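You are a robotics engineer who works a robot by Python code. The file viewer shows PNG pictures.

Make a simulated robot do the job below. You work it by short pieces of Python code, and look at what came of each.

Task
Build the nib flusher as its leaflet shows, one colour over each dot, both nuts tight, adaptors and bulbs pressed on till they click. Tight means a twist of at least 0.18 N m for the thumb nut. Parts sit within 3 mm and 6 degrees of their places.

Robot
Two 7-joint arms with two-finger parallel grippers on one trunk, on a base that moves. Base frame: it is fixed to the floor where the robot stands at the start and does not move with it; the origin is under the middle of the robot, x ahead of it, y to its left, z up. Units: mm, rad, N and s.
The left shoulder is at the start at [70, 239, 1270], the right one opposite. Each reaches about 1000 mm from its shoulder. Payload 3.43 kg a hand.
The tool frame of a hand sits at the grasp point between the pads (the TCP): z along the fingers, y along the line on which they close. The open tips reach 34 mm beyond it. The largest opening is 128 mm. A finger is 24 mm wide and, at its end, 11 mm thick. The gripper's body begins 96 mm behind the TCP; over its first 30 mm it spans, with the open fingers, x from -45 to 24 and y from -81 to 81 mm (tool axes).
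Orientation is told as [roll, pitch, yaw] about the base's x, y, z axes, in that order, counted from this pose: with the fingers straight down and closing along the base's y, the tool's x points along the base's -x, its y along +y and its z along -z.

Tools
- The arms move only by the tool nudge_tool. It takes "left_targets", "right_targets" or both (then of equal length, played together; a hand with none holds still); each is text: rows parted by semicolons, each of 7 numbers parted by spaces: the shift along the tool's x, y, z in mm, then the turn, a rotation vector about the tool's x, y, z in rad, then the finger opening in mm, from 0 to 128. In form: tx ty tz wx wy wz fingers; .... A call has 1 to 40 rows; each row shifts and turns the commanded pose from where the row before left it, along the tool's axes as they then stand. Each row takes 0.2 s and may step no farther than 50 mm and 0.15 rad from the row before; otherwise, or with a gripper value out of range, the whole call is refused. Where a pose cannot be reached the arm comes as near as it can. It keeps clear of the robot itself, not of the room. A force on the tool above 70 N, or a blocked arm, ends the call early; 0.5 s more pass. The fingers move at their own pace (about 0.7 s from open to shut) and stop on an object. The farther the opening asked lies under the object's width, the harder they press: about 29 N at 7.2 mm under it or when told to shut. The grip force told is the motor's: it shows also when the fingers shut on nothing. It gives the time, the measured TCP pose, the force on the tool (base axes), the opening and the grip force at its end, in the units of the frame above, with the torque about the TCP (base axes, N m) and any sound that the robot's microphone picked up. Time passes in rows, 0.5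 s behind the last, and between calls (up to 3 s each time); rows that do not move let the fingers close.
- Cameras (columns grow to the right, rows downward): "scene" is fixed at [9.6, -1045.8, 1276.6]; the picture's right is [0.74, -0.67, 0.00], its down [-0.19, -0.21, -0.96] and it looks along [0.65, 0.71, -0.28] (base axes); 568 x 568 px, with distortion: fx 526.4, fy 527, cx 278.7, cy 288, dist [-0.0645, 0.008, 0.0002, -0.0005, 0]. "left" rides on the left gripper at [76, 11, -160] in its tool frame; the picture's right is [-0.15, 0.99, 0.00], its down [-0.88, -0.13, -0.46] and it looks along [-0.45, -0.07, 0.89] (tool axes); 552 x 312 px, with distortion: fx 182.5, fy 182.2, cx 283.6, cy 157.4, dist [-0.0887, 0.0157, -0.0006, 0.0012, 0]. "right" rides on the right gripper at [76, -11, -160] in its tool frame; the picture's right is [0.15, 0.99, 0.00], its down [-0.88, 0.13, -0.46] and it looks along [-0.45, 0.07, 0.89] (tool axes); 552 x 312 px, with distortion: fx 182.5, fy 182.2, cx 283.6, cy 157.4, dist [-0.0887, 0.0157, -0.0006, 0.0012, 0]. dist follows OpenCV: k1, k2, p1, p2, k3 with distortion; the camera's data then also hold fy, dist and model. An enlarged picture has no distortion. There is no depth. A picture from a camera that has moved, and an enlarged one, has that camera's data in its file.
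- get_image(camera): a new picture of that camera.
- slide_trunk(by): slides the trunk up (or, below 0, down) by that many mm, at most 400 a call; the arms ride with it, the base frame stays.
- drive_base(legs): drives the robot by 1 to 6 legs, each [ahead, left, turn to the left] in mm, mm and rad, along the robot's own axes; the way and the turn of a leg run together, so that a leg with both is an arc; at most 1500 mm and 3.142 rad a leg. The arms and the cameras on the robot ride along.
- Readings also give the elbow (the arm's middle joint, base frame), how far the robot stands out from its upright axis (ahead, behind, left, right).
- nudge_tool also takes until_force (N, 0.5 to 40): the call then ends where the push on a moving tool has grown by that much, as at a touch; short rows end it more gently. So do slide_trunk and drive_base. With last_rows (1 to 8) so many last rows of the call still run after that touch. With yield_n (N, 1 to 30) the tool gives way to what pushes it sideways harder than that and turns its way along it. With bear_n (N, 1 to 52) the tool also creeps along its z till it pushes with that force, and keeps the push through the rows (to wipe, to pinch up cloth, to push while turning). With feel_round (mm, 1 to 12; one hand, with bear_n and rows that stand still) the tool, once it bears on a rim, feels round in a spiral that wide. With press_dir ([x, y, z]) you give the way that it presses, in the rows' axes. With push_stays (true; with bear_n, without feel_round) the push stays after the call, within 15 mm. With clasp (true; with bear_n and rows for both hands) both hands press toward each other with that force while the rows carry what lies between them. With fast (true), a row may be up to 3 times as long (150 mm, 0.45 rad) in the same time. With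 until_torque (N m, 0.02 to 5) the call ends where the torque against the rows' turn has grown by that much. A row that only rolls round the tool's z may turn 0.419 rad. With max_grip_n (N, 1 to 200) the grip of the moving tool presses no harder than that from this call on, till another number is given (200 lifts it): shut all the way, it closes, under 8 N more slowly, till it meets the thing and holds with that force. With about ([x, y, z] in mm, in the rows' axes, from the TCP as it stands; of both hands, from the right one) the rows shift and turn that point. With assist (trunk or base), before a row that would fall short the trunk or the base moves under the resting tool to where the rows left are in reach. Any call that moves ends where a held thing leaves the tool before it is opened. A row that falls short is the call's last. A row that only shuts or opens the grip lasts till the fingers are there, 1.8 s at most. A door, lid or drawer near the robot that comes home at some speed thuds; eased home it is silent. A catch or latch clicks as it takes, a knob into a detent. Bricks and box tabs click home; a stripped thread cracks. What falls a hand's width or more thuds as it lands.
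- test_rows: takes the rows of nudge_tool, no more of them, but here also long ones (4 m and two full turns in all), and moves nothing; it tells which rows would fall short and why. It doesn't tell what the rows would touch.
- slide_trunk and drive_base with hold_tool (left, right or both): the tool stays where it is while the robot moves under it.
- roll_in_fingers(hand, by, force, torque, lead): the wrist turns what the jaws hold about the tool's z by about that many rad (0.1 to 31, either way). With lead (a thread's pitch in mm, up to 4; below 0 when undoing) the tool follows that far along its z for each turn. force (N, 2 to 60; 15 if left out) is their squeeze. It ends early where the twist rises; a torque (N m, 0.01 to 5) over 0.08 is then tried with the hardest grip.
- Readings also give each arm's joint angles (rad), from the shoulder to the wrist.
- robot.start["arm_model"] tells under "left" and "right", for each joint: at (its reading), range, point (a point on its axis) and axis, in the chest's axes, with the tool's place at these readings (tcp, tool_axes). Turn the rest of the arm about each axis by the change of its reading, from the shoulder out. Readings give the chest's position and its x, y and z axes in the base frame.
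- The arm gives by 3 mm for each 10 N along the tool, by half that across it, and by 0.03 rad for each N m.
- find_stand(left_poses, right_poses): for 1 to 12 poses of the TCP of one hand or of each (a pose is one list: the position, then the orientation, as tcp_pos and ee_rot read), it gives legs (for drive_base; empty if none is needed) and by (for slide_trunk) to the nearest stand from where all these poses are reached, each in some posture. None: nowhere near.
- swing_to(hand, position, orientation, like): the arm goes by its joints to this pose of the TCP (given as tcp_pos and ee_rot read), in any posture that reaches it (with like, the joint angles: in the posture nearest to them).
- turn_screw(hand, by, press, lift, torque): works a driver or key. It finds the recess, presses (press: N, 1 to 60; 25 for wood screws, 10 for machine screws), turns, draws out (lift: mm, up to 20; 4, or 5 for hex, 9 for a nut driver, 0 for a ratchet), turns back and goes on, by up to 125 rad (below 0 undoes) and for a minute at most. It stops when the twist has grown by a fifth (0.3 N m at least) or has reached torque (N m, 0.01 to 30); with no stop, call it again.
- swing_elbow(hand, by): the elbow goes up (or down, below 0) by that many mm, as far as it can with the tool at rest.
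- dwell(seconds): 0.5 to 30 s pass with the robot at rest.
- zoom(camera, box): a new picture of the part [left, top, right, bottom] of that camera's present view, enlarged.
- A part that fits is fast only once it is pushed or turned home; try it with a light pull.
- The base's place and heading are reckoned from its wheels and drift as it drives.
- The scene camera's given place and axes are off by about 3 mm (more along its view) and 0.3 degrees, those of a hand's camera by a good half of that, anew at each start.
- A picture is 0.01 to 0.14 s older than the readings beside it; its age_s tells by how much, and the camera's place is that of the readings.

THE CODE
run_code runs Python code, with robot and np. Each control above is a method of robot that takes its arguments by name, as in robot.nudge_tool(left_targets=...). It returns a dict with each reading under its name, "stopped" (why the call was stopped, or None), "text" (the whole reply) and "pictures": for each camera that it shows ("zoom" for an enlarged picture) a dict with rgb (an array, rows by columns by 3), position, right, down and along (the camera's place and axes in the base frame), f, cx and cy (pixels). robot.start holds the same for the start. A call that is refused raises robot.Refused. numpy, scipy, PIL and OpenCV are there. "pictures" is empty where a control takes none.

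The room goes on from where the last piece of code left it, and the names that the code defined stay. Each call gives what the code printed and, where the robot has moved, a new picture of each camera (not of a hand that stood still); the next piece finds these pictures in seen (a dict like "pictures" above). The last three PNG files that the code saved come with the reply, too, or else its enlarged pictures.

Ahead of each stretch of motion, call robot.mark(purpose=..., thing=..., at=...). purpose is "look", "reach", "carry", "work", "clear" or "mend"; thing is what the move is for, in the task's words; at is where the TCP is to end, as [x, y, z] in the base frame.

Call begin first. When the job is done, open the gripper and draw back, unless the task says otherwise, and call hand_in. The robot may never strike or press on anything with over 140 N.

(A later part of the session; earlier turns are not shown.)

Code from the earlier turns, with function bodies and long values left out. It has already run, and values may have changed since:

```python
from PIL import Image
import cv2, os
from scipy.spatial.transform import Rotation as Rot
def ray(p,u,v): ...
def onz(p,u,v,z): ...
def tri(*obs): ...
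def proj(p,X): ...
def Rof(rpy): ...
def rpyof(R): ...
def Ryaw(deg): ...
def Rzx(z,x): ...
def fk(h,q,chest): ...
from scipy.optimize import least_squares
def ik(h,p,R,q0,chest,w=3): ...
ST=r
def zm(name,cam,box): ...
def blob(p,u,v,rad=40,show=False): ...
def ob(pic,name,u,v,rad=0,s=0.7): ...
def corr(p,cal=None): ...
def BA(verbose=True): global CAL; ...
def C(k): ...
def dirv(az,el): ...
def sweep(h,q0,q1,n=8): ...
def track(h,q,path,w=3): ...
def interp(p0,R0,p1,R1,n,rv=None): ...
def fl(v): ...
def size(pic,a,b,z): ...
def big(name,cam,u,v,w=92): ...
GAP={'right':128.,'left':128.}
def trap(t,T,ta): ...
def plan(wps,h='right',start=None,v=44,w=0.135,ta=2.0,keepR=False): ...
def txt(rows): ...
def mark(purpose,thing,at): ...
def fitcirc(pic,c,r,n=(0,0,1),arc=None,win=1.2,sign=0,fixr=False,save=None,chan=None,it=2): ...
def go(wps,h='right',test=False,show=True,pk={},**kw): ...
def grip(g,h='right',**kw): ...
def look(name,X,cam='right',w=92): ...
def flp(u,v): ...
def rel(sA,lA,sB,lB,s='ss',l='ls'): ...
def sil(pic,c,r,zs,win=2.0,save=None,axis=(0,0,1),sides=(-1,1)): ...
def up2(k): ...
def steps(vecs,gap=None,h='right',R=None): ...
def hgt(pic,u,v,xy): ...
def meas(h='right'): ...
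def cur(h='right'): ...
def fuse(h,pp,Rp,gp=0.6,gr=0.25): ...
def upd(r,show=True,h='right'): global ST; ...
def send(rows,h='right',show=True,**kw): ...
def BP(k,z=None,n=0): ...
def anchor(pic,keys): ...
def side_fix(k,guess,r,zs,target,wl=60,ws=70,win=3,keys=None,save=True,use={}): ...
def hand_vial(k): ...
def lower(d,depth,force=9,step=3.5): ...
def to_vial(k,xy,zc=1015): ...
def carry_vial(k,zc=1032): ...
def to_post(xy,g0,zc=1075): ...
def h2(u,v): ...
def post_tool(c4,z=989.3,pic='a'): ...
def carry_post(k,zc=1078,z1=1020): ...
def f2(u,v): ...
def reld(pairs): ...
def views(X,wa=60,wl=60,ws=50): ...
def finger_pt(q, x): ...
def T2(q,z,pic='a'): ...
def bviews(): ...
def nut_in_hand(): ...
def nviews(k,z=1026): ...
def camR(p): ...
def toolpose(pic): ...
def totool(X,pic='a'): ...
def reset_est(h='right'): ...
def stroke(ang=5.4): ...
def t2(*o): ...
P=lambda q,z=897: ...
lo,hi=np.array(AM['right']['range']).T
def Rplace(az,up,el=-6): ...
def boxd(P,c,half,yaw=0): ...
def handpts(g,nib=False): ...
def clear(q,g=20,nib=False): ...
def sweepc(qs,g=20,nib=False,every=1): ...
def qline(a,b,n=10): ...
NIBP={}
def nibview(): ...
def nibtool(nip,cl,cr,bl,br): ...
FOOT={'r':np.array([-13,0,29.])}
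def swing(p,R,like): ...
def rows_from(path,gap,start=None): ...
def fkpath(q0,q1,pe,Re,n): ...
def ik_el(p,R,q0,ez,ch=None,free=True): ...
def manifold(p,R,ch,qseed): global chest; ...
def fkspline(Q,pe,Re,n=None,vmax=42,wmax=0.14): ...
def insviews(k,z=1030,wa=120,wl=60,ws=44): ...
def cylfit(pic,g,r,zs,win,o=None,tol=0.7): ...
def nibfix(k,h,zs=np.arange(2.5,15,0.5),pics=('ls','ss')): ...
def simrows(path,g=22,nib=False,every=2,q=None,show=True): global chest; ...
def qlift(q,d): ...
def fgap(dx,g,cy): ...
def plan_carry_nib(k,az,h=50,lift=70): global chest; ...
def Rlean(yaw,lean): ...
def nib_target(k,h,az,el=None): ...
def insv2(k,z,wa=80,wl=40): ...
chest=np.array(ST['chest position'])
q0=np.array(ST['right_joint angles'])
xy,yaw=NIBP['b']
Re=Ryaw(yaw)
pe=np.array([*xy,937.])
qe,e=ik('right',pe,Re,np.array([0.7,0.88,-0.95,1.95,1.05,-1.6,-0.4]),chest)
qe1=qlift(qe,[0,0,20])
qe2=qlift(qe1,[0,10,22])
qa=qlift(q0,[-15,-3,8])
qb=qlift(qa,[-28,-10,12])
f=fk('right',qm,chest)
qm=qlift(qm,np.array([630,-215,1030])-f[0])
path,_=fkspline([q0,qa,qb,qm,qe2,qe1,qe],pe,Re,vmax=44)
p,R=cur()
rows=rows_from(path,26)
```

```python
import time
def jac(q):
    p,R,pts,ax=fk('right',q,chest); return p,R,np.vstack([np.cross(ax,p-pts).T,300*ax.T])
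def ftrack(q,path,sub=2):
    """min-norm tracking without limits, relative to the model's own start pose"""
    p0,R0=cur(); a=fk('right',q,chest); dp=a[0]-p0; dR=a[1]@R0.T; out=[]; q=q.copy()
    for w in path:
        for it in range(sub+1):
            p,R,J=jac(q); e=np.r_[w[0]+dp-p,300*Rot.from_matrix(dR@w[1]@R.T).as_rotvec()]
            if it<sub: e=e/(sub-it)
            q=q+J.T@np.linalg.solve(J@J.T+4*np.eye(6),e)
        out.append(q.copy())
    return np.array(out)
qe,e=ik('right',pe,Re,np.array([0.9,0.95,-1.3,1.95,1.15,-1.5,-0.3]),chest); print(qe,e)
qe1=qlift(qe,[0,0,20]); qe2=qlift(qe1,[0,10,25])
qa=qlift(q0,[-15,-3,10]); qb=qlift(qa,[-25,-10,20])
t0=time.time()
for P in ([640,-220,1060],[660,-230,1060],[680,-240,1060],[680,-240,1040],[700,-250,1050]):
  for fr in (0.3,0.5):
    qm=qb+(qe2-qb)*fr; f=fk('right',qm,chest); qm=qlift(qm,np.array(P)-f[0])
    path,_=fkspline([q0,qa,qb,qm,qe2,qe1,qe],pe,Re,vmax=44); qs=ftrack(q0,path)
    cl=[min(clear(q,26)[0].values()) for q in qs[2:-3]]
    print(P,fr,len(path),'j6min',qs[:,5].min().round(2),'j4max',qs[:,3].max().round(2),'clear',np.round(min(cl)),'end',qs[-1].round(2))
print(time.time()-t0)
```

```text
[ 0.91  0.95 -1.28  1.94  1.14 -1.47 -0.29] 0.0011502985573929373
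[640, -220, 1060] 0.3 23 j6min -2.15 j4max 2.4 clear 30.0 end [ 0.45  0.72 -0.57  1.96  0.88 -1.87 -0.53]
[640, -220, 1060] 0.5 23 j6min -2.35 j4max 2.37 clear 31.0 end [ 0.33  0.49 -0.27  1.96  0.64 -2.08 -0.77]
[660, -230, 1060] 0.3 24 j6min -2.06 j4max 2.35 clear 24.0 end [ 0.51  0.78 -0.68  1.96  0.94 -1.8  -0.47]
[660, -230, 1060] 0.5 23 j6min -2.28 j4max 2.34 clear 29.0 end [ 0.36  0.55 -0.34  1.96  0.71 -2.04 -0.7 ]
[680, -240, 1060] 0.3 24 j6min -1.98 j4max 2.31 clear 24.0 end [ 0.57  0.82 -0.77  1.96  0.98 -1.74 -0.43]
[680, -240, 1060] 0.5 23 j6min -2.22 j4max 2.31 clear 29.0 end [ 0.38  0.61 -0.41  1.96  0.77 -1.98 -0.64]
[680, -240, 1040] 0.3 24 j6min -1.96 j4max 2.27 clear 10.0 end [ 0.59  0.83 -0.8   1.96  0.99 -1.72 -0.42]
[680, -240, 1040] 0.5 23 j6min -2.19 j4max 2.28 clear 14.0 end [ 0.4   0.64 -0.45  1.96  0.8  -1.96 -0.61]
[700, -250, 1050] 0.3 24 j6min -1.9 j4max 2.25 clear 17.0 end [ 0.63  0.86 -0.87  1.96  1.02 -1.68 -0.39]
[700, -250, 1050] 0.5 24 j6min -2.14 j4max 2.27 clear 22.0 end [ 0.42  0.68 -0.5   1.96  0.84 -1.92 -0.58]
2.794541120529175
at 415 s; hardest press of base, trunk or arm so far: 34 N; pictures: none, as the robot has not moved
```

```python
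from scipy.sparse import lil_matrix
def jplan(pre,post,qe,g=26,nib=False,n=9,cmin=30,marg=0.12,vmax=44,q0=None,elb=None,clr=None,iters=40,wmax=0.14):
    """pre: poses after the start; post: poses before and at the end"""
    global chest
    chest=np.array(ST['chest position']); q0=np.array(ST['right_joint angles']) if q0 is None else q0
    clr=clr or (lambda q:np.array(list(clear(q,g,nib)[0].values())))
    qp=list(ftrack(q0,pre)) if pre else []; qs=qp[-1] if pre else q0; qprev=(qp[-2] if len(qp)>1 else q0)
    qg,e=ik('right',post[0][0],post[0][1],np.array(qe,float),chest)
    X0=np.array([qs+(qg-qs)*s for s in np.linspace(0,1,n+2)[1:]]); N=n+1
    ps=fk('right',qs,chest)[0]; d0=ps-fk('right',qprev,chest)[0]; d0=d0/max(np.linalg.norm(d0),1e-6); d1=post[1][0]-post[0][0]; d1/=np.linalg.norm(d1)
    c0=clr(qs); c1=clr(qg); cache={}
    def info(q):
        key=q.tobytes()
        if key not in cache:
            p,R,J=jac(q); nv=np.linalg.svd(J)[2][-1]; nv=nv*np.sign(nv[2]); cache[key]=(p,R,nv,clr(q))
        return cache[key]
    def res(x):
        Q=np.vstack([qs,x.reshape(N,7)]); I=[info(q.copy()) for q in Q]; P=np.array([a[0] for a in I]); out=[]
        for i in range(1,N+1):
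            dq=Q[i]-Q[i-1]; nv=I[i][2]+I[i-1][2]*np.sign(I[i][2]@I[i-1][2]); st=np.linalg.norm(P[i]-P[i-1])
            acc=(P[i]-2*P[i-1]+P[i-2]) if i>1 else (P[i]-P[i-1]-d0*st)*(0.5 if pre else 0)
            cm=np.minimum(cmin,np.minimum(c0+12*i,c1+12*(N-i)))
            r=[dq,(P[i]-P[i-1])/200,acc/110,[10*(nv@dq)],8*np.maximum(0,marg-np.minimum(Q[i]-lo,hi-Q[i])),0.08*np.maximum(0,cm-I[i][3])]
            if i==N: r+=[(P[i]-post[0][0])*0.3,60*Rot.from_matrix(I[i][1]@post[0][1].T).as_rotvec(),(P[i]-P[i-1]-d1*st)/220,[0 if elb is None else 0.01*(fk('right',Q[i],chest)[2][3][2]-elb)]]
            out.append(np.concatenate(r))
        res.sizes=[len(o) for o in out]; return np.concatenate(out)
    r0=res(X0.ravel()); S=lil_matrix((len(r0),7*N),dtype=int); a=0
    for i,m in enumerate(res.sizes): S[a:a+m,7*max(0,i-2):7*(i+1)]=1; a+=m
    s=least_squares(res,X0.ravel(),jac_sparsity=S,max_nfev=iters,diff_step=1e-5,tr_solver='lsmr',tr_options=dict(atol=1e-10,btol=1e-10)); Q=list(s.x.reshape(N,7))
    for w in post[1:]: Q.append(ik('right',w[0],w[1],Q[-1],chest,w=1)[0])
    path,_=fkspline([q0]+qp+Q,post[-1][0],post[-1][1],vmax=vmax,wmax=wmax); qq=ftrack(q0,path); p=cur()[0]
    print('cost',round(s.cost,2),'rows',len(path),'margin',np.minimum(qq-lo,hi-qq).min().round(2))
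    for q,w in zip(qq,path):
        c=clr(q); print(w[0].round(),'zax',w[1][:,2].round(2),'q',q.round(2),'elb',round(fk('right',q,chest)[2][3][2]),'clear',c.argmin(),round(c.min()))
    return path
p,R=cur(); t0=time.time()
path=jplan([(p+[-15,-2.6,8],R),(p+[-38,-7,20],R)],[(pe+[0,0,40],Re),(pe+[0,0,20],Re),(pe,Re)],[0.7,0.88,-0.95,1.95,1.05,-1.6,-0.4]); print(time.time()-t0)
rows=rows_from(path,26); rows[:3,6]=[23,23,24]
print(len(rows),robot.test_rows(right_targets=txt(rows))['text'])
```

```text
cost 0.5 rows 23 margin 0.15
[ 680.  -45. 1021.] zax [0.98 0.17 0.  ] q [ 0.9   0.35 -1.87  1.92 -0.8  -1.59 -1.36] elb 1116 clear 1 -13
[ 655.  -49. 1035.] zax [0.98 0.17 0.01] q [ 0.89  0.37 -1.89  2.01 -0.83 -1.65 -1.41] elb 1114 clear 1 5
[ 639.  -60. 1039.] zax [ 0.99  0.16 -0.07] q [ 0.87  0.39 -1.85  2.1  -0.77 -1.68 -1.39] elb 1110 clear 1 21
[ 637.  -70. 1034.] zax [ 0.98  0.14 -0.16] q [ 0.85  0.42 -1.8   2.14 -0.68 -1.67 -1.33] elb 1108 clear 1 23
[ 634.  -81. 1029.] zax [ 0.96  0.13 -0.24] q [ 0.83  0.44 -1.74  2.19 -0.59 -1.67 -1.28] elb 1106 clear 1 22
[ 627.  -96. 1025.] zax [ 0.94  0.11 -0.33] q [ 0.81  0.48 -1.69  2.24 -0.49 -1.68 -1.23] elb 1105 clear 1 28
[ 622. -113. 1020.] zax [ 0.9   0.09 -0.42] q [ 0.79  0.51 -1.62  2.29 -0.39 -1.69 -1.18] elb 1105 clear 1 34
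[ 619. -132. 1015.] zax [ 0.86  0.06 -0.5 ] q [ 0.77  0.55 -1.56  2.32 -0.27 -1.7  -1.13] elb 1107 clear 1 33
[ 617. -152. 1010.] zax [ 0.81  0.04 -0.58] q [ 0.76  0.58 -1.48  2.34 -0.15 -1.71 -1.07] elb 1110 clear 1 32
[ 615. -173. 1006.] zax [ 0.76  0.01 -0.65] q [ 0.74  0.62 -1.41  2.36 -0.03 -1.72 -1.01] elb 1114 clear 1 32
[ 614. -194. 1001.] zax [ 0.7  -0.02 -0.71] q [ 0.73  0.65 -1.34  2.36  0.09 -1.73 -0.96] elb 1117 clear 1 45
[ 613. -216.  998.] zax [ 0.64 -0.05 -0.77] q [ 0.72  0.68 -1.26  2.35  0.21 -1.75 -0.9 ] elb 1122 clear 2 50
[ 612. -237.  994.] zax [ 0.57 -0.07 -0.82] q [ 0.71  0.71 -1.19  2.34  0.32 -1.76 -0.84] elb 1126 clear 2 45
[ 611. -257.  991.] zax [ 0.49 -0.09 -0.86] q [ 0.7   0.73 -1.12  2.32  0.43 -1.78 -0.78] elb 1130 clear 2 40
[ 610. -276.  989.] zax [ 0.42 -0.11 -0.9 ] q [ 0.68  0.75 -1.05  2.29  0.53 -1.79 -0.72] elb 1134 clear 2 37
[ 608. -294.  988.] zax [ 0.34 -0.11 -0.93] q [ 0.67  0.77 -0.99  2.25  0.63 -1.8  -0.67] elb 1137 clear 2 34
[ 607. -311.  985.] zax [ 0.27 -0.11 -0.96] q [ 0.66  0.79 -0.93  2.21  0.73 -1.81 -0.61] elb 1140 clear 2 32
[ 606. -327.  982.] zax [ 0.19 -0.1  -0.98] q [ 0.65  0.8  -0.88  2.16  0.82 -1.82 -0.56] elb 1142 clear 2 32
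[ 606. -341.  983.] zax [ 0.12 -0.07 -0.99] q [ 0.64  0.82 -0.82  2.12  0.9  -1.83 -0.5 ] elb 1145 clear 2 33
[ 606. -353.  988.] zax [ 0.05 -0.04 -1.  ] q [ 0.64  0.83 -0.77  2.07  0.99 -1.84 -0.44] elb 1148 clear 2 34
[ 606. -362.  975.] zax [-0.  0. -1.] q [ 0.61  0.83 -0.73  2.01  1.04 -1.82 -0.4 ] elb 1144 clear 2 31
[ 606. -362.  947.] zax [ 0. -0. -1.] q [ 0.57  0.82 -0.75  1.97  0.99 -1.77 -0.43] elb 1135 clear 0 23
[ 606. -362.  937.] zax [ 0.  0. -1.] q [ 0.56  0.82 -0.76  1.96  0.98 -1.75 -0.44] elb 1132 clear 0 14
10.190948724746704
23 every row is in reach
at 415 s; hardest press of base, trunk or arm so far: 34 N; pictures: scene
```

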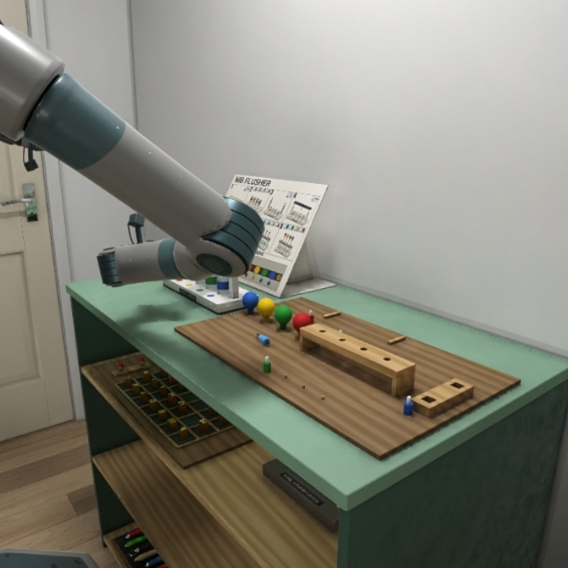

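```python
mark('reach','blue nib',pe)
send(rows)
print(cur()[0]-pe, ST['right_elbow'])
nibview()
```

```text
t 421.0 | pos [607.9, -362.9, 936.5] rot [ 0.06  0.23 71.39] F [0.0, 0.3, -0.3] T [-0.03, 0.04, 0.04] gap 26.8 grip 0.1 q [ 0.62  0.84 -0.84  1.96  1.   -1.71 -0.4 ]
    ['hardest press of base, trunk or arm so far: 34 N', 'stops so far: 1']
[ 1.28 -0.66 -0.35] [360.8, -593.8, 1142.6]
at 421 s; hardest press of base, trunk or arm so far: 34 N; pictures: scene, right, c1.png
```

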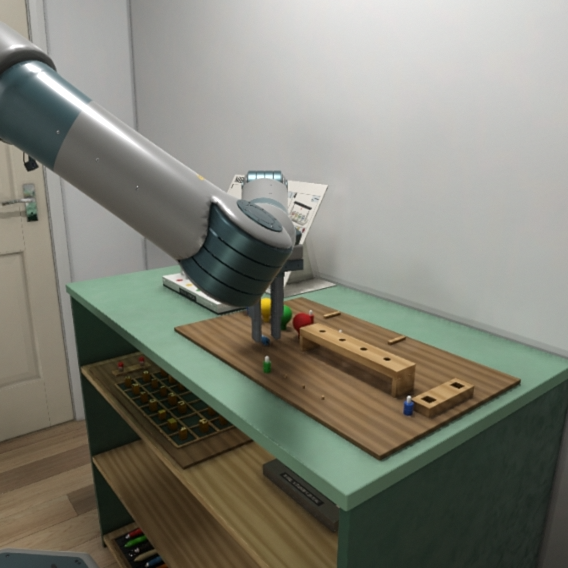

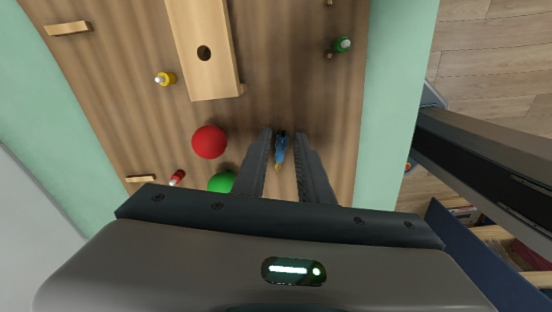

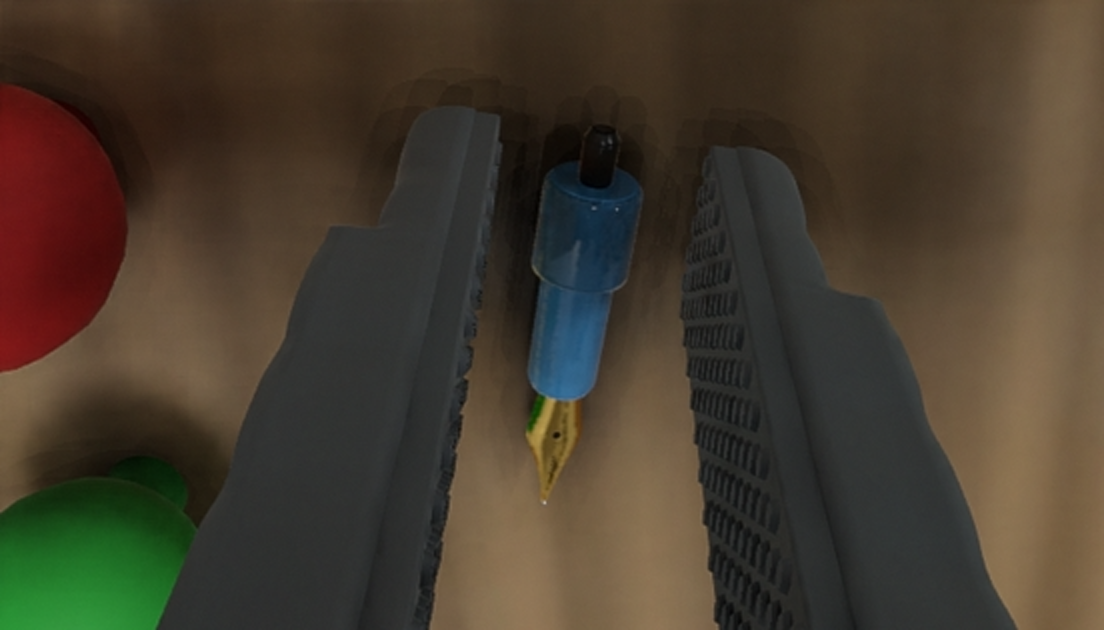

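```python
A,M,B=nibtool((602,133),(532,265),(628,274),(528,377),(597,385))
ADP={'g':(533.8,-446.5),'b':(590.2,-685.5),'y':(712.7,-450.7),'r':(752.5,-335.3)}
ims=[]
for k in 'gyr':
    look('ad'+k,[*ADP[k],903],w=70); o=up2('ad'+k)
    for z in (890,907,916):
        u,v=proj(C('ad'+k),[*ADP[k],z]); cv2.circle(o,(int(2*u+.5),int(2*v+.5)),2,(255,0,255),-1)
    ims.append(o[:,252:852])
Image.fromarray(np.hstack(ims)).save('c1.png')
ims=[]
for k in 'gb':
    look('as'+k,[*ADP[k],903],'scene',w=36); o=up2('as'+k)
    for z in (890,907,916):
        u,v=proj(C('as'+k),[*ADP[k],z]); cv2.circle(o,(int(2*u+.5),int(2*v+.5)),2,(255,0,255),-1)
    ims.append(o[100:1036,218:918])
Image.fromarray(np.hstack(ims)).save('c2.png')
```

```text
nipple end [10.1  -0.3  37.72] collar foot [-10.95  -0.32  39.33] dia 13.7 barrel end [-30.01  -0.27  41.05] yaw -0.0
at 421 s; hardest press of base, trunk or arm so far: 34 N; pictures: c1.png, c2.png
```

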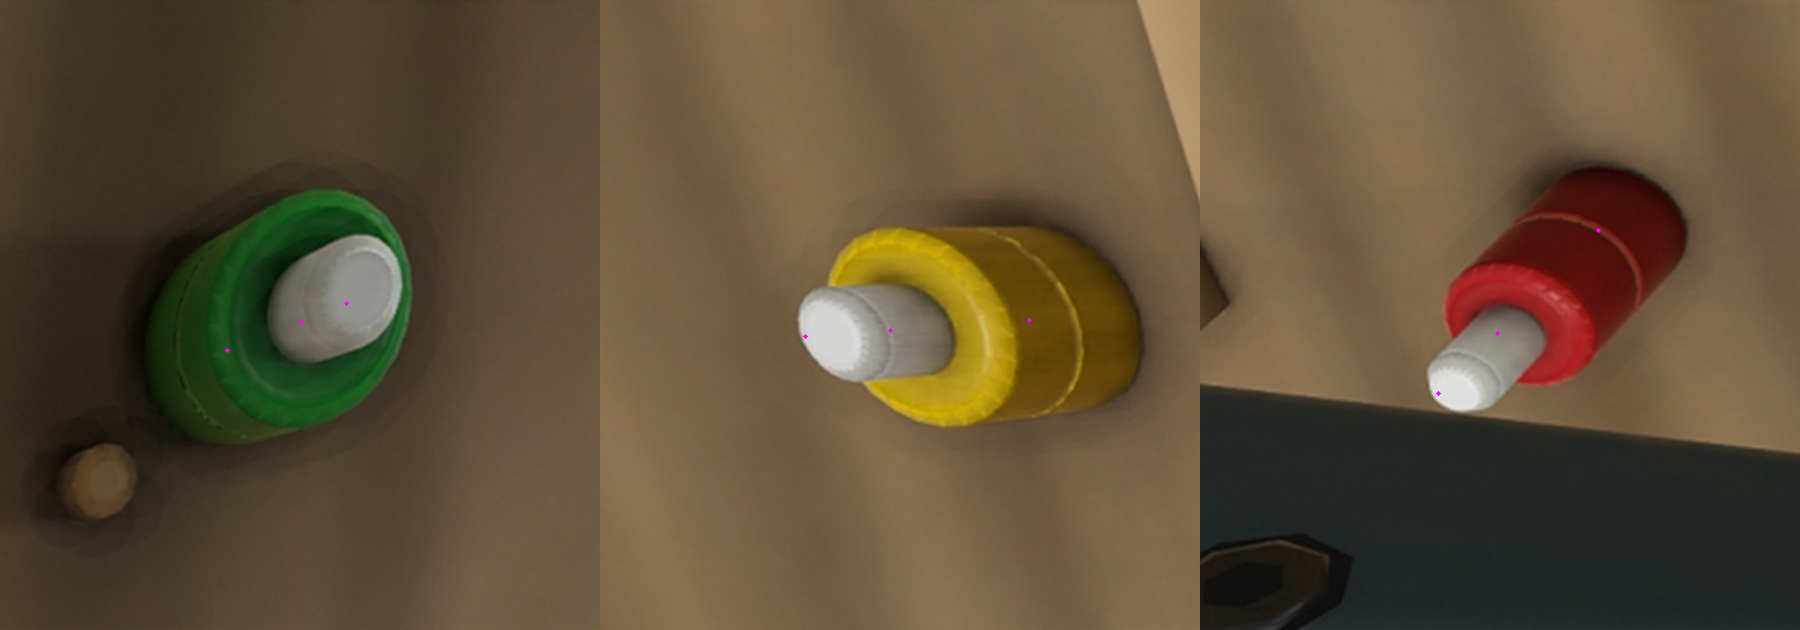

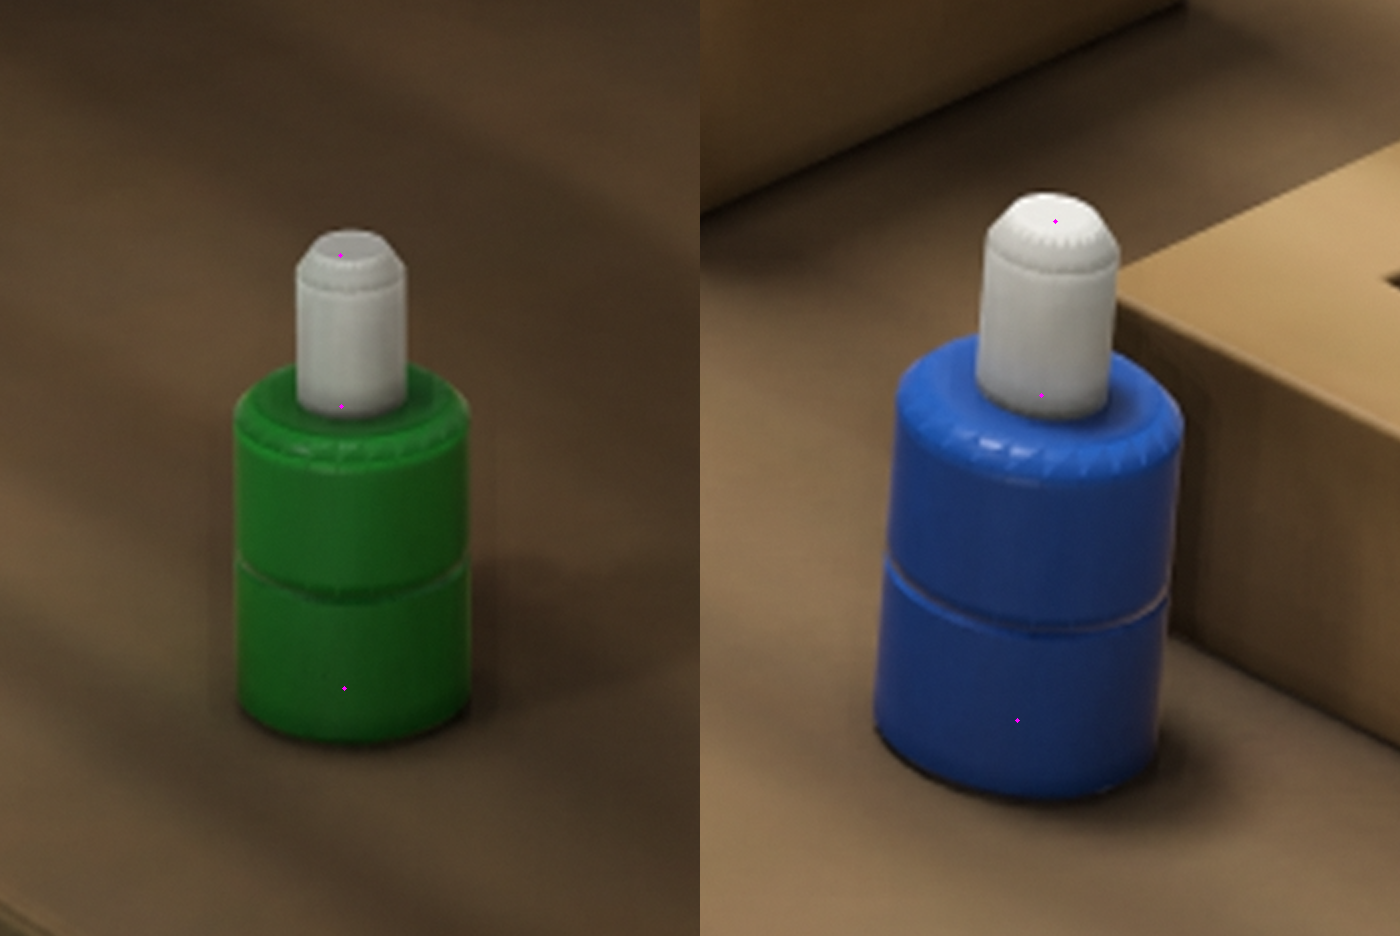

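```python
d=M-np.array([-13,0,29])
mark('reach','blue nib',cur()[0]+cur()[1]@d)
r=send([np.r_[d[0]*.6,d[1]*.6,d[2]*.35,0,0,0,26],np.r_[d[0]*.4,d[1]*.4,d[2]*.45,0,0,0,26],np.r_[0,0,d[2]*.2,0,0,0,26]],until_force=4)
if r['stopped'] is None and 924.5<cur()[0][2]<927.8: grip(3)
nibview()
```

```text
t 422.0 | pos [606.2, -362.8, 926.9] rot [ 0.06  0.11 71.51] F [0.5, -0.8, -1.1] T [0.02, 0.0, 0.02] gap 26.8 grip 0.0 q [ 0.6   0.84 -0.85  1.94  0.99 -1.69 -0.41]
    ['hardest press of base, trunk or arm so far: 34 N', 'stops so far: 1']
t 422.5 | pos [606.5, -363.1, 927.1] rot [ 0.17  0.23 71.51] F [0.0, -0.2, -0.9] T [-0.02, 0.0, 0.01] gap 12.8 grip 27.3 q [ 0.61  0.84 -0.85  1.94  0.99 -1.69 -0.41]
    ['hardest press of base, trunk or arm so far: 34 N', 'stops so far: 1']
at 423 s; hardest press of base, trunk or arm so far: 34 N; pictures: scene, right, c1.png
```

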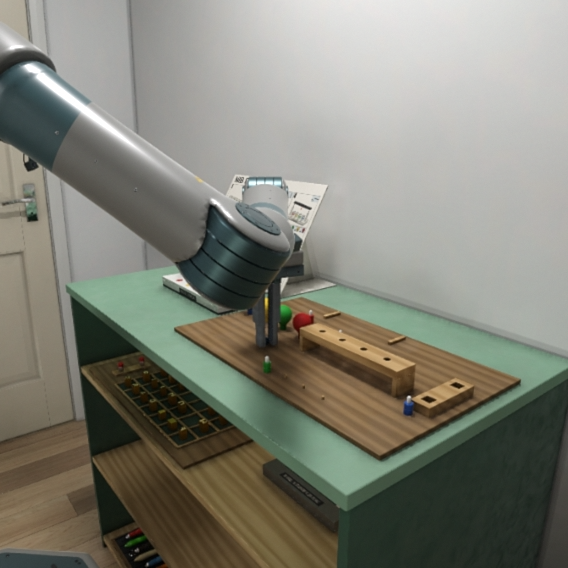

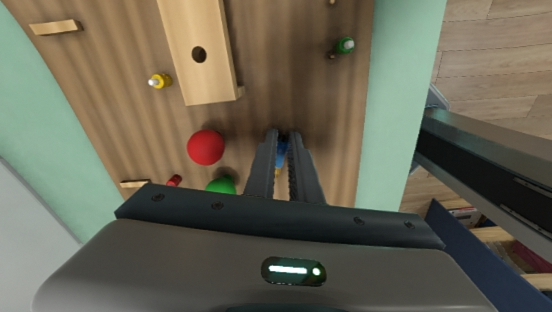

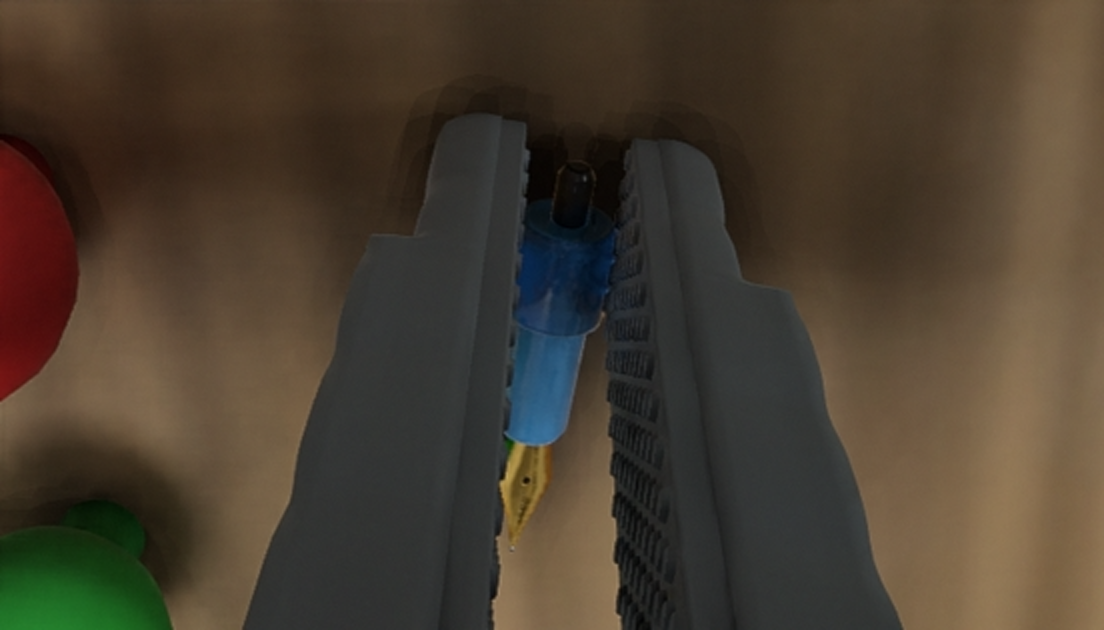

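```python
FOOT['b']=np.array([-13,0,30.]); print(BP('R',1003),BP('b',1003))
pt,Rt=nib_target('b',50,6); p,R=cur()
path=jplan([(p+[0,0,20],R),(p+[0,0,42],R)],[(pt+[-4,-2,32],Rt),(pt+[0,0,15],Rt),(pt,Rt)],[0.96,0.37,-1.84,2.1,-0.6,-1.61,-1.43],g=14,nib=True,elb=1220,cmin=32)
rows=rows_from(path,3); print(len(rows),robot.test_rows(right_targets=txt(rows))['text'])
```

```text
[ 705.61 -137.18 1003.  ] [ 710.32  -93.43 1003.  ]
cost 0.44 rows 21 margin 0.11
[ 607. -363.  937.] zax [-0. -0. -1.] q [ 0.62  0.85 -0.84  1.96  1.01 -1.71 -0.41] elb 1147 clear 0 15
[ 606. -363.  967.] zax [-0. -0. -1.] q [ 0.65  0.86 -0.82  2.    1.05 -1.77 -0.38] elb 1157 clear 2 37
[ 610. -352.  985.] zax [ 0.06 -0.05 -1.  ] q [ 0.7   0.84 -0.86  2.06  1.   -1.81 -0.41] elb 1161 clear 2 35
[ 615. -338.  989.] zax [ 0.13 -0.1  -0.99] q [ 0.73  0.81 -0.91  2.11  0.91 -1.83 -0.45] elb 1159 clear 2 33
[ 621. -321.  999.] zax [ 0.21 -0.14 -0.97] q [ 0.76  0.79 -0.97  2.16  0.82 -1.85 -0.5 ] elb 1159 clear 2 36
[ 626. -304. 1012.] zax [ 0.3  -0.16 -0.94] q [ 0.79  0.76 -1.02  2.21  0.74 -1.88 -0.54] elb 1161 clear 2 47
[ 631. -286. 1023.] zax [ 0.39 -0.17 -0.9 ] q [ 0.82  0.73 -1.08  2.25  0.65 -1.89 -0.59] elb 1162 clear 2 56
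[ 636. -267. 1035.] zax [ 0.48 -0.17 -0.86] q [ 0.85  0.71 -1.14  2.29  0.55 -1.89 -0.65] elb 1163 clear 2 62
[ 640. -249. 1047.] zax [ 0.56 -0.16 -0.81] q [ 0.88  0.68 -1.2   2.33  0.46 -1.89 -0.71] elb 1166 clear 1 69
[ 644. -229. 1059.] zax [ 0.64 -0.14 -0.75] q [ 0.91  0.65 -1.27  2.35  0.36 -1.9  -0.77] elb 1169 clear 1 54
[ 648. -211. 1072.] zax [ 0.71 -0.12 -0.69] q [ 0.95  0.62 -1.34  2.37  0.26 -1.9  -0.83] elb 1173 clear 1 42
[ 651. -192. 1084.] zax [ 0.78 -0.09 -0.62] q [ 0.98  0.59 -1.42  2.39  0.16 -1.9  -0.89] elb 1177 clear 1 35
[ 655. -174. 1095.] zax [ 0.84 -0.07 -0.54] q [ 1.02  0.56 -1.49  2.39  0.06 -1.9  -0.96] elb 1182 clear 1 34
[ 659. -157. 1105.] zax [ 0.88 -0.05 -0.46] q [ 1.05  0.53 -1.58  2.38 -0.05 -1.9  -1.02] elb 1188 clear 1 36
[ 663. -142. 1111.] zax [ 0.92 -0.03 -0.38] q [ 1.08  0.5  -1.66  2.36 -0.15 -1.9  -1.09] elb 1193 clear 1 36
[ 668. -128. 1112.] zax [ 0.96 -0.01 -0.29] q [ 1.11  0.47 -1.74  2.32 -0.26 -1.89 -1.14] elb 1197 clear 1 35
[ 672. -117. 1113.] zax [ 0.98  0.02 -0.22] q [ 1.13  0.45 -1.83  2.29 -0.35 -1.87 -1.2 ] elb 1204 clear 1 34
[ 673. -109. 1115.] zax [ 0.99  0.06 -0.16] q [ 1.17  0.44 -1.9   2.27 -0.41 -1.85 -1.27] elb 1213 clear 1 37
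[ 676. -100. 1108.] zax [ 0.99  0.1  -0.11] q [ 1.19  0.42 -1.98  2.23 -0.47 -1.82 -1.33] elb 1219 clear 1 30
[ 682.  -96. 1079.] zax [ 0.99  0.1  -0.1 ] q [ 1.16  0.41 -2.01  2.16 -0.51 -1.78 -1.3 ] elb 1206 clear 1 1
[ 682.  -96. 1069.] zax [ 0.99  0.1  -0.1 ] q [ 1.15  0.4  -2.02  2.14 -0.53 -1.78 -1.29] elb 1201 clear 1 -8
21 every row is in reach
at 423 s; hardest press of base, trunk or arm so far: 34 N; pictures: scene
```

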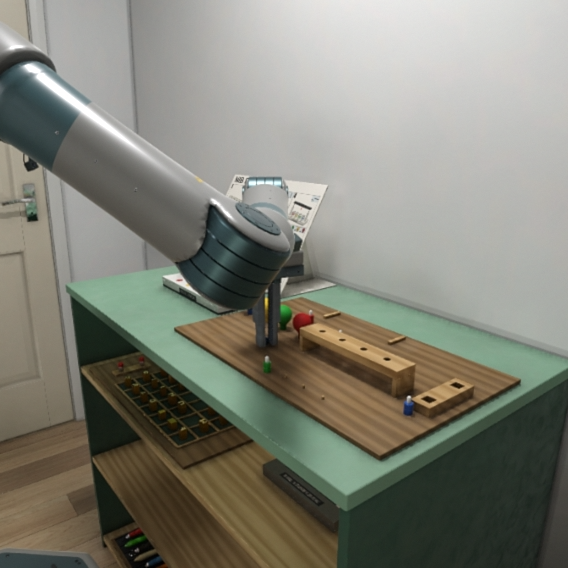

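```python
mark('carry','blue nib',nib_target('b',0,6)[0])
send(rows)
print(cur()[0]-pt, ST['right_elbow'])
insviews('b',1030)
d,ln=nibfix('b',50)
look('a',BP('b',1030),w=110); o=up2('a')
for z in (1003,1013,1023,1033,1043,1053,1063,1073):
    u,v=proj(C('a'),BP('b',z)); cv2.circle(o,(int(2*u+.5),int(2*v+.5)),2,(255,0,255),-1)
Image.fromarray(o).save('c1.png')
```

```text
t 427.2 | pos [681.5, -98.0, 1069.0] rot [   0.17   84.51 -173.66] F [-0.4, 0.6, -0.8] T [0.0, 0.02, -0.01] gap 12.8 grip 26.9 q [ 1.15  0.41 -2.03  2.14 -0.52 -1.78 -1.28]
    ['hardest press of base, trunk or arm so far: 34 N', 'stops so far: 1']
[-0.29 -1.11  0.06] [532.1, -433.3, 1203.0]
ls hole [ 708.97  -92.29 1003.  ] off 1.92 lean deg 0.39 n 25
ss hole [ 709.42  -95.92 1003.  ] off 0.29 lean deg 1.35 n 15
move [1.12 2.03] top leans toward [ 0.42 -1.7 ]
at 427 s; hardest press of base, trunk or arm so far: 34 N; pictures: scene, right, c3.png, side.png, c1.png
```

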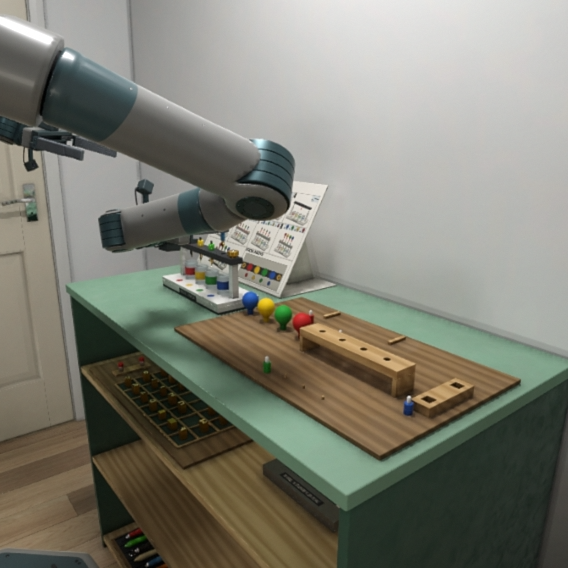

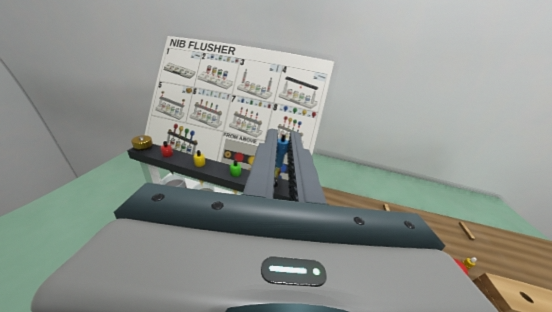

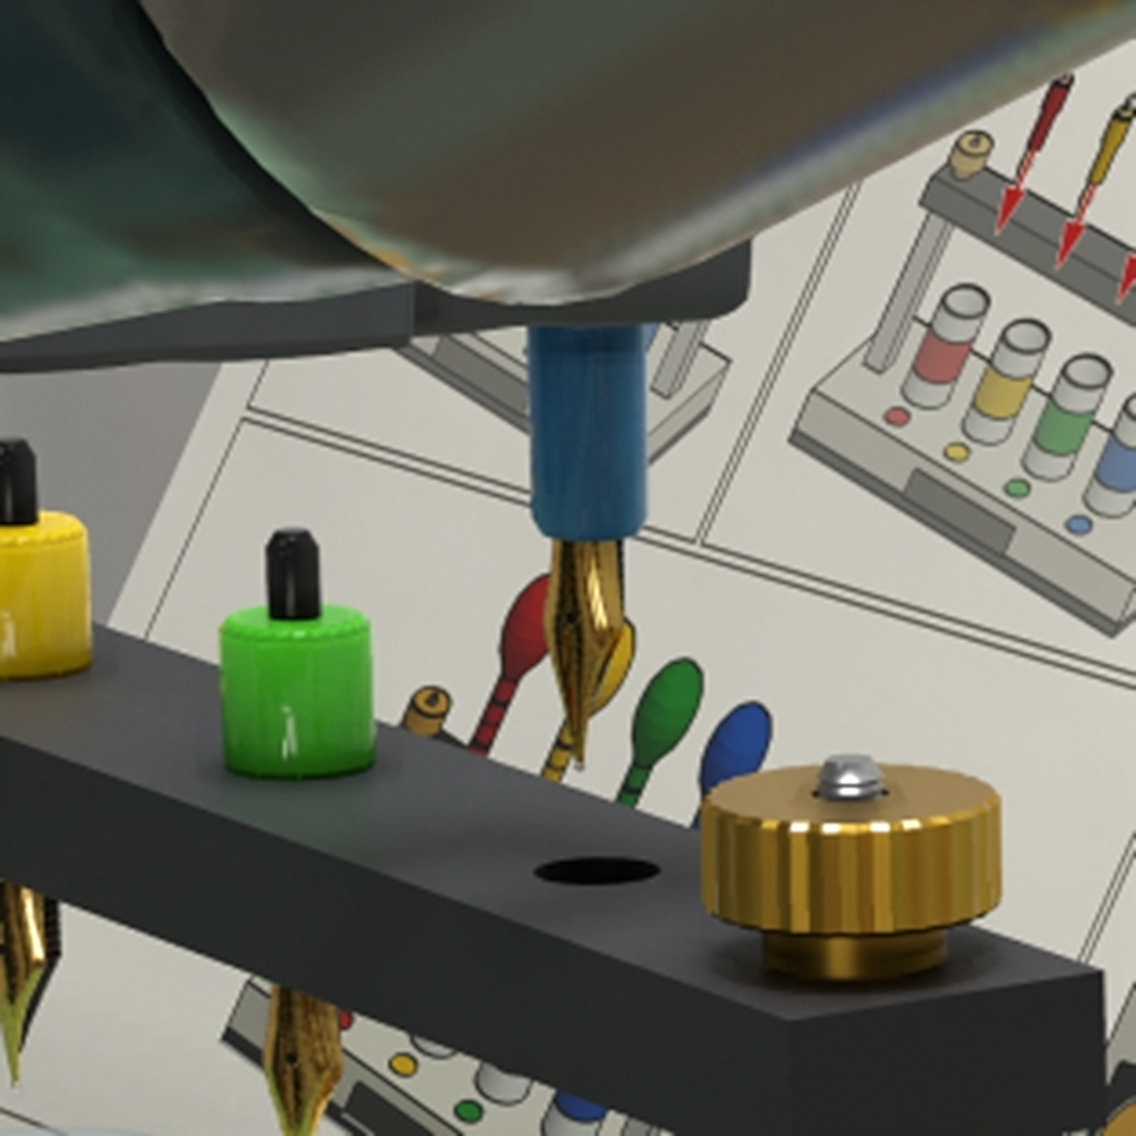

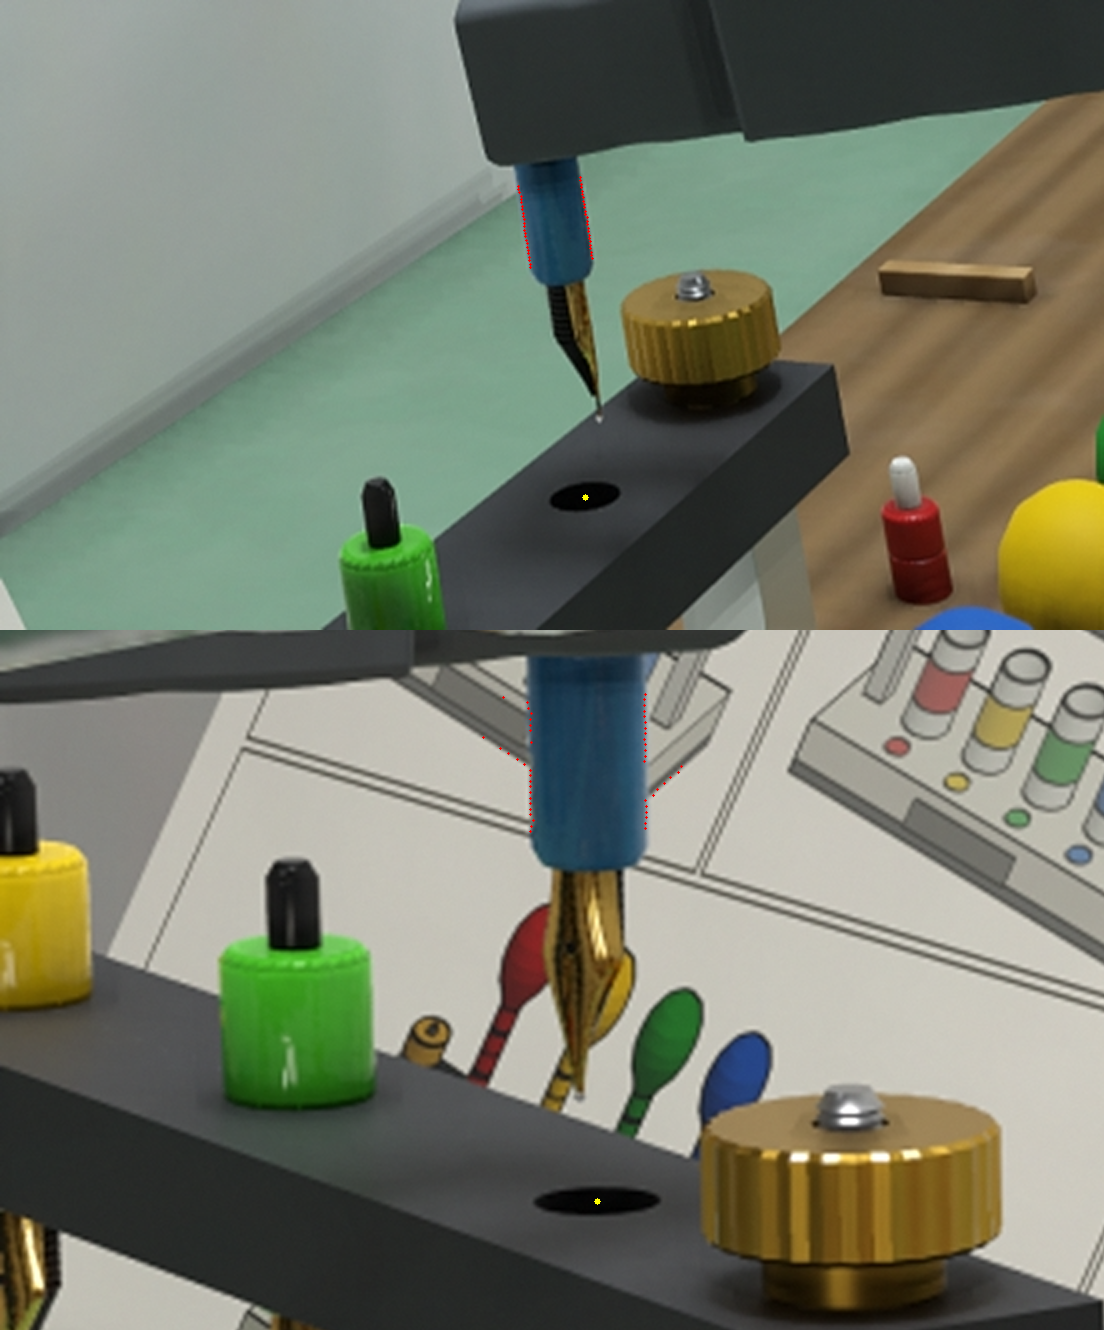

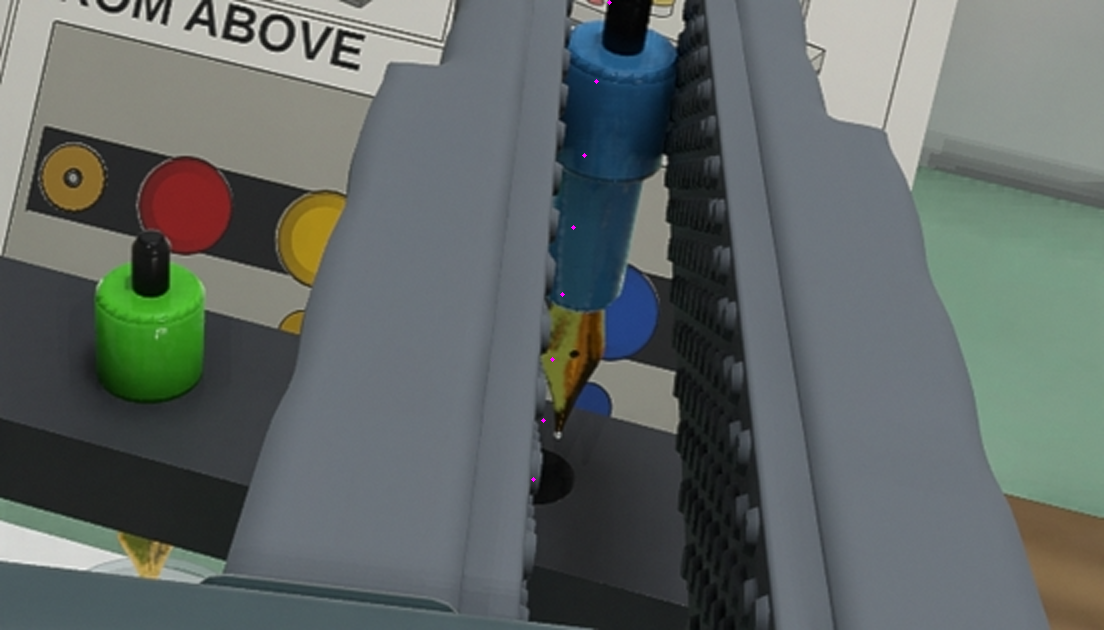

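```python
def fixrows(pt_tool,dxy,lean,dzs,fr=(0.7,0.3)):
    """rows that move a tool point by dxy and take the lean out in the first rows, sinking by dzs"""
    p,R=cur(); X=p+R@pt_tool; rv=np.array([lean[1],-lean[0],0.]); path=[]; s=0; z=0
    for i,dz in enumerate(dzs):
        s+=fr[i] if i<len(fr) else 0; z+=dz; R1=Rot.from_rotvec(rv*s).as_matrix()@R
        path.append((X+[dxy[0]*s,dxy[1]*s,-z]-R1@pt_tool,R1))
    return rows_from(path,GAP['right'])
send(fixrows(np.array([-32,0,32.]),d,ln,[3,6,8,8]),until_force=3)
insviews('b',1015,wa=80,wl=40,ws=36)
```

```text
t 428.8 | pos [681.8, -94.4, 1043.6] rot [  14.5    84.51 -159.34] F [0.3, -1.4, -0.3] T [-0.04, 0.01, -0.02] gap 12.8 grip 27.1 q [ 1.12  0.39 -2.05  2.08 -0.56 -1.76 -1.27]
    ['hardest press of base, trunk or arm so far: 34 N', 'stops so far: 1']
at 429 s; hardest press of base, trunk or arm so far: 34 N; pictures: scene, right, c1.png, c2.png, c3.png
```

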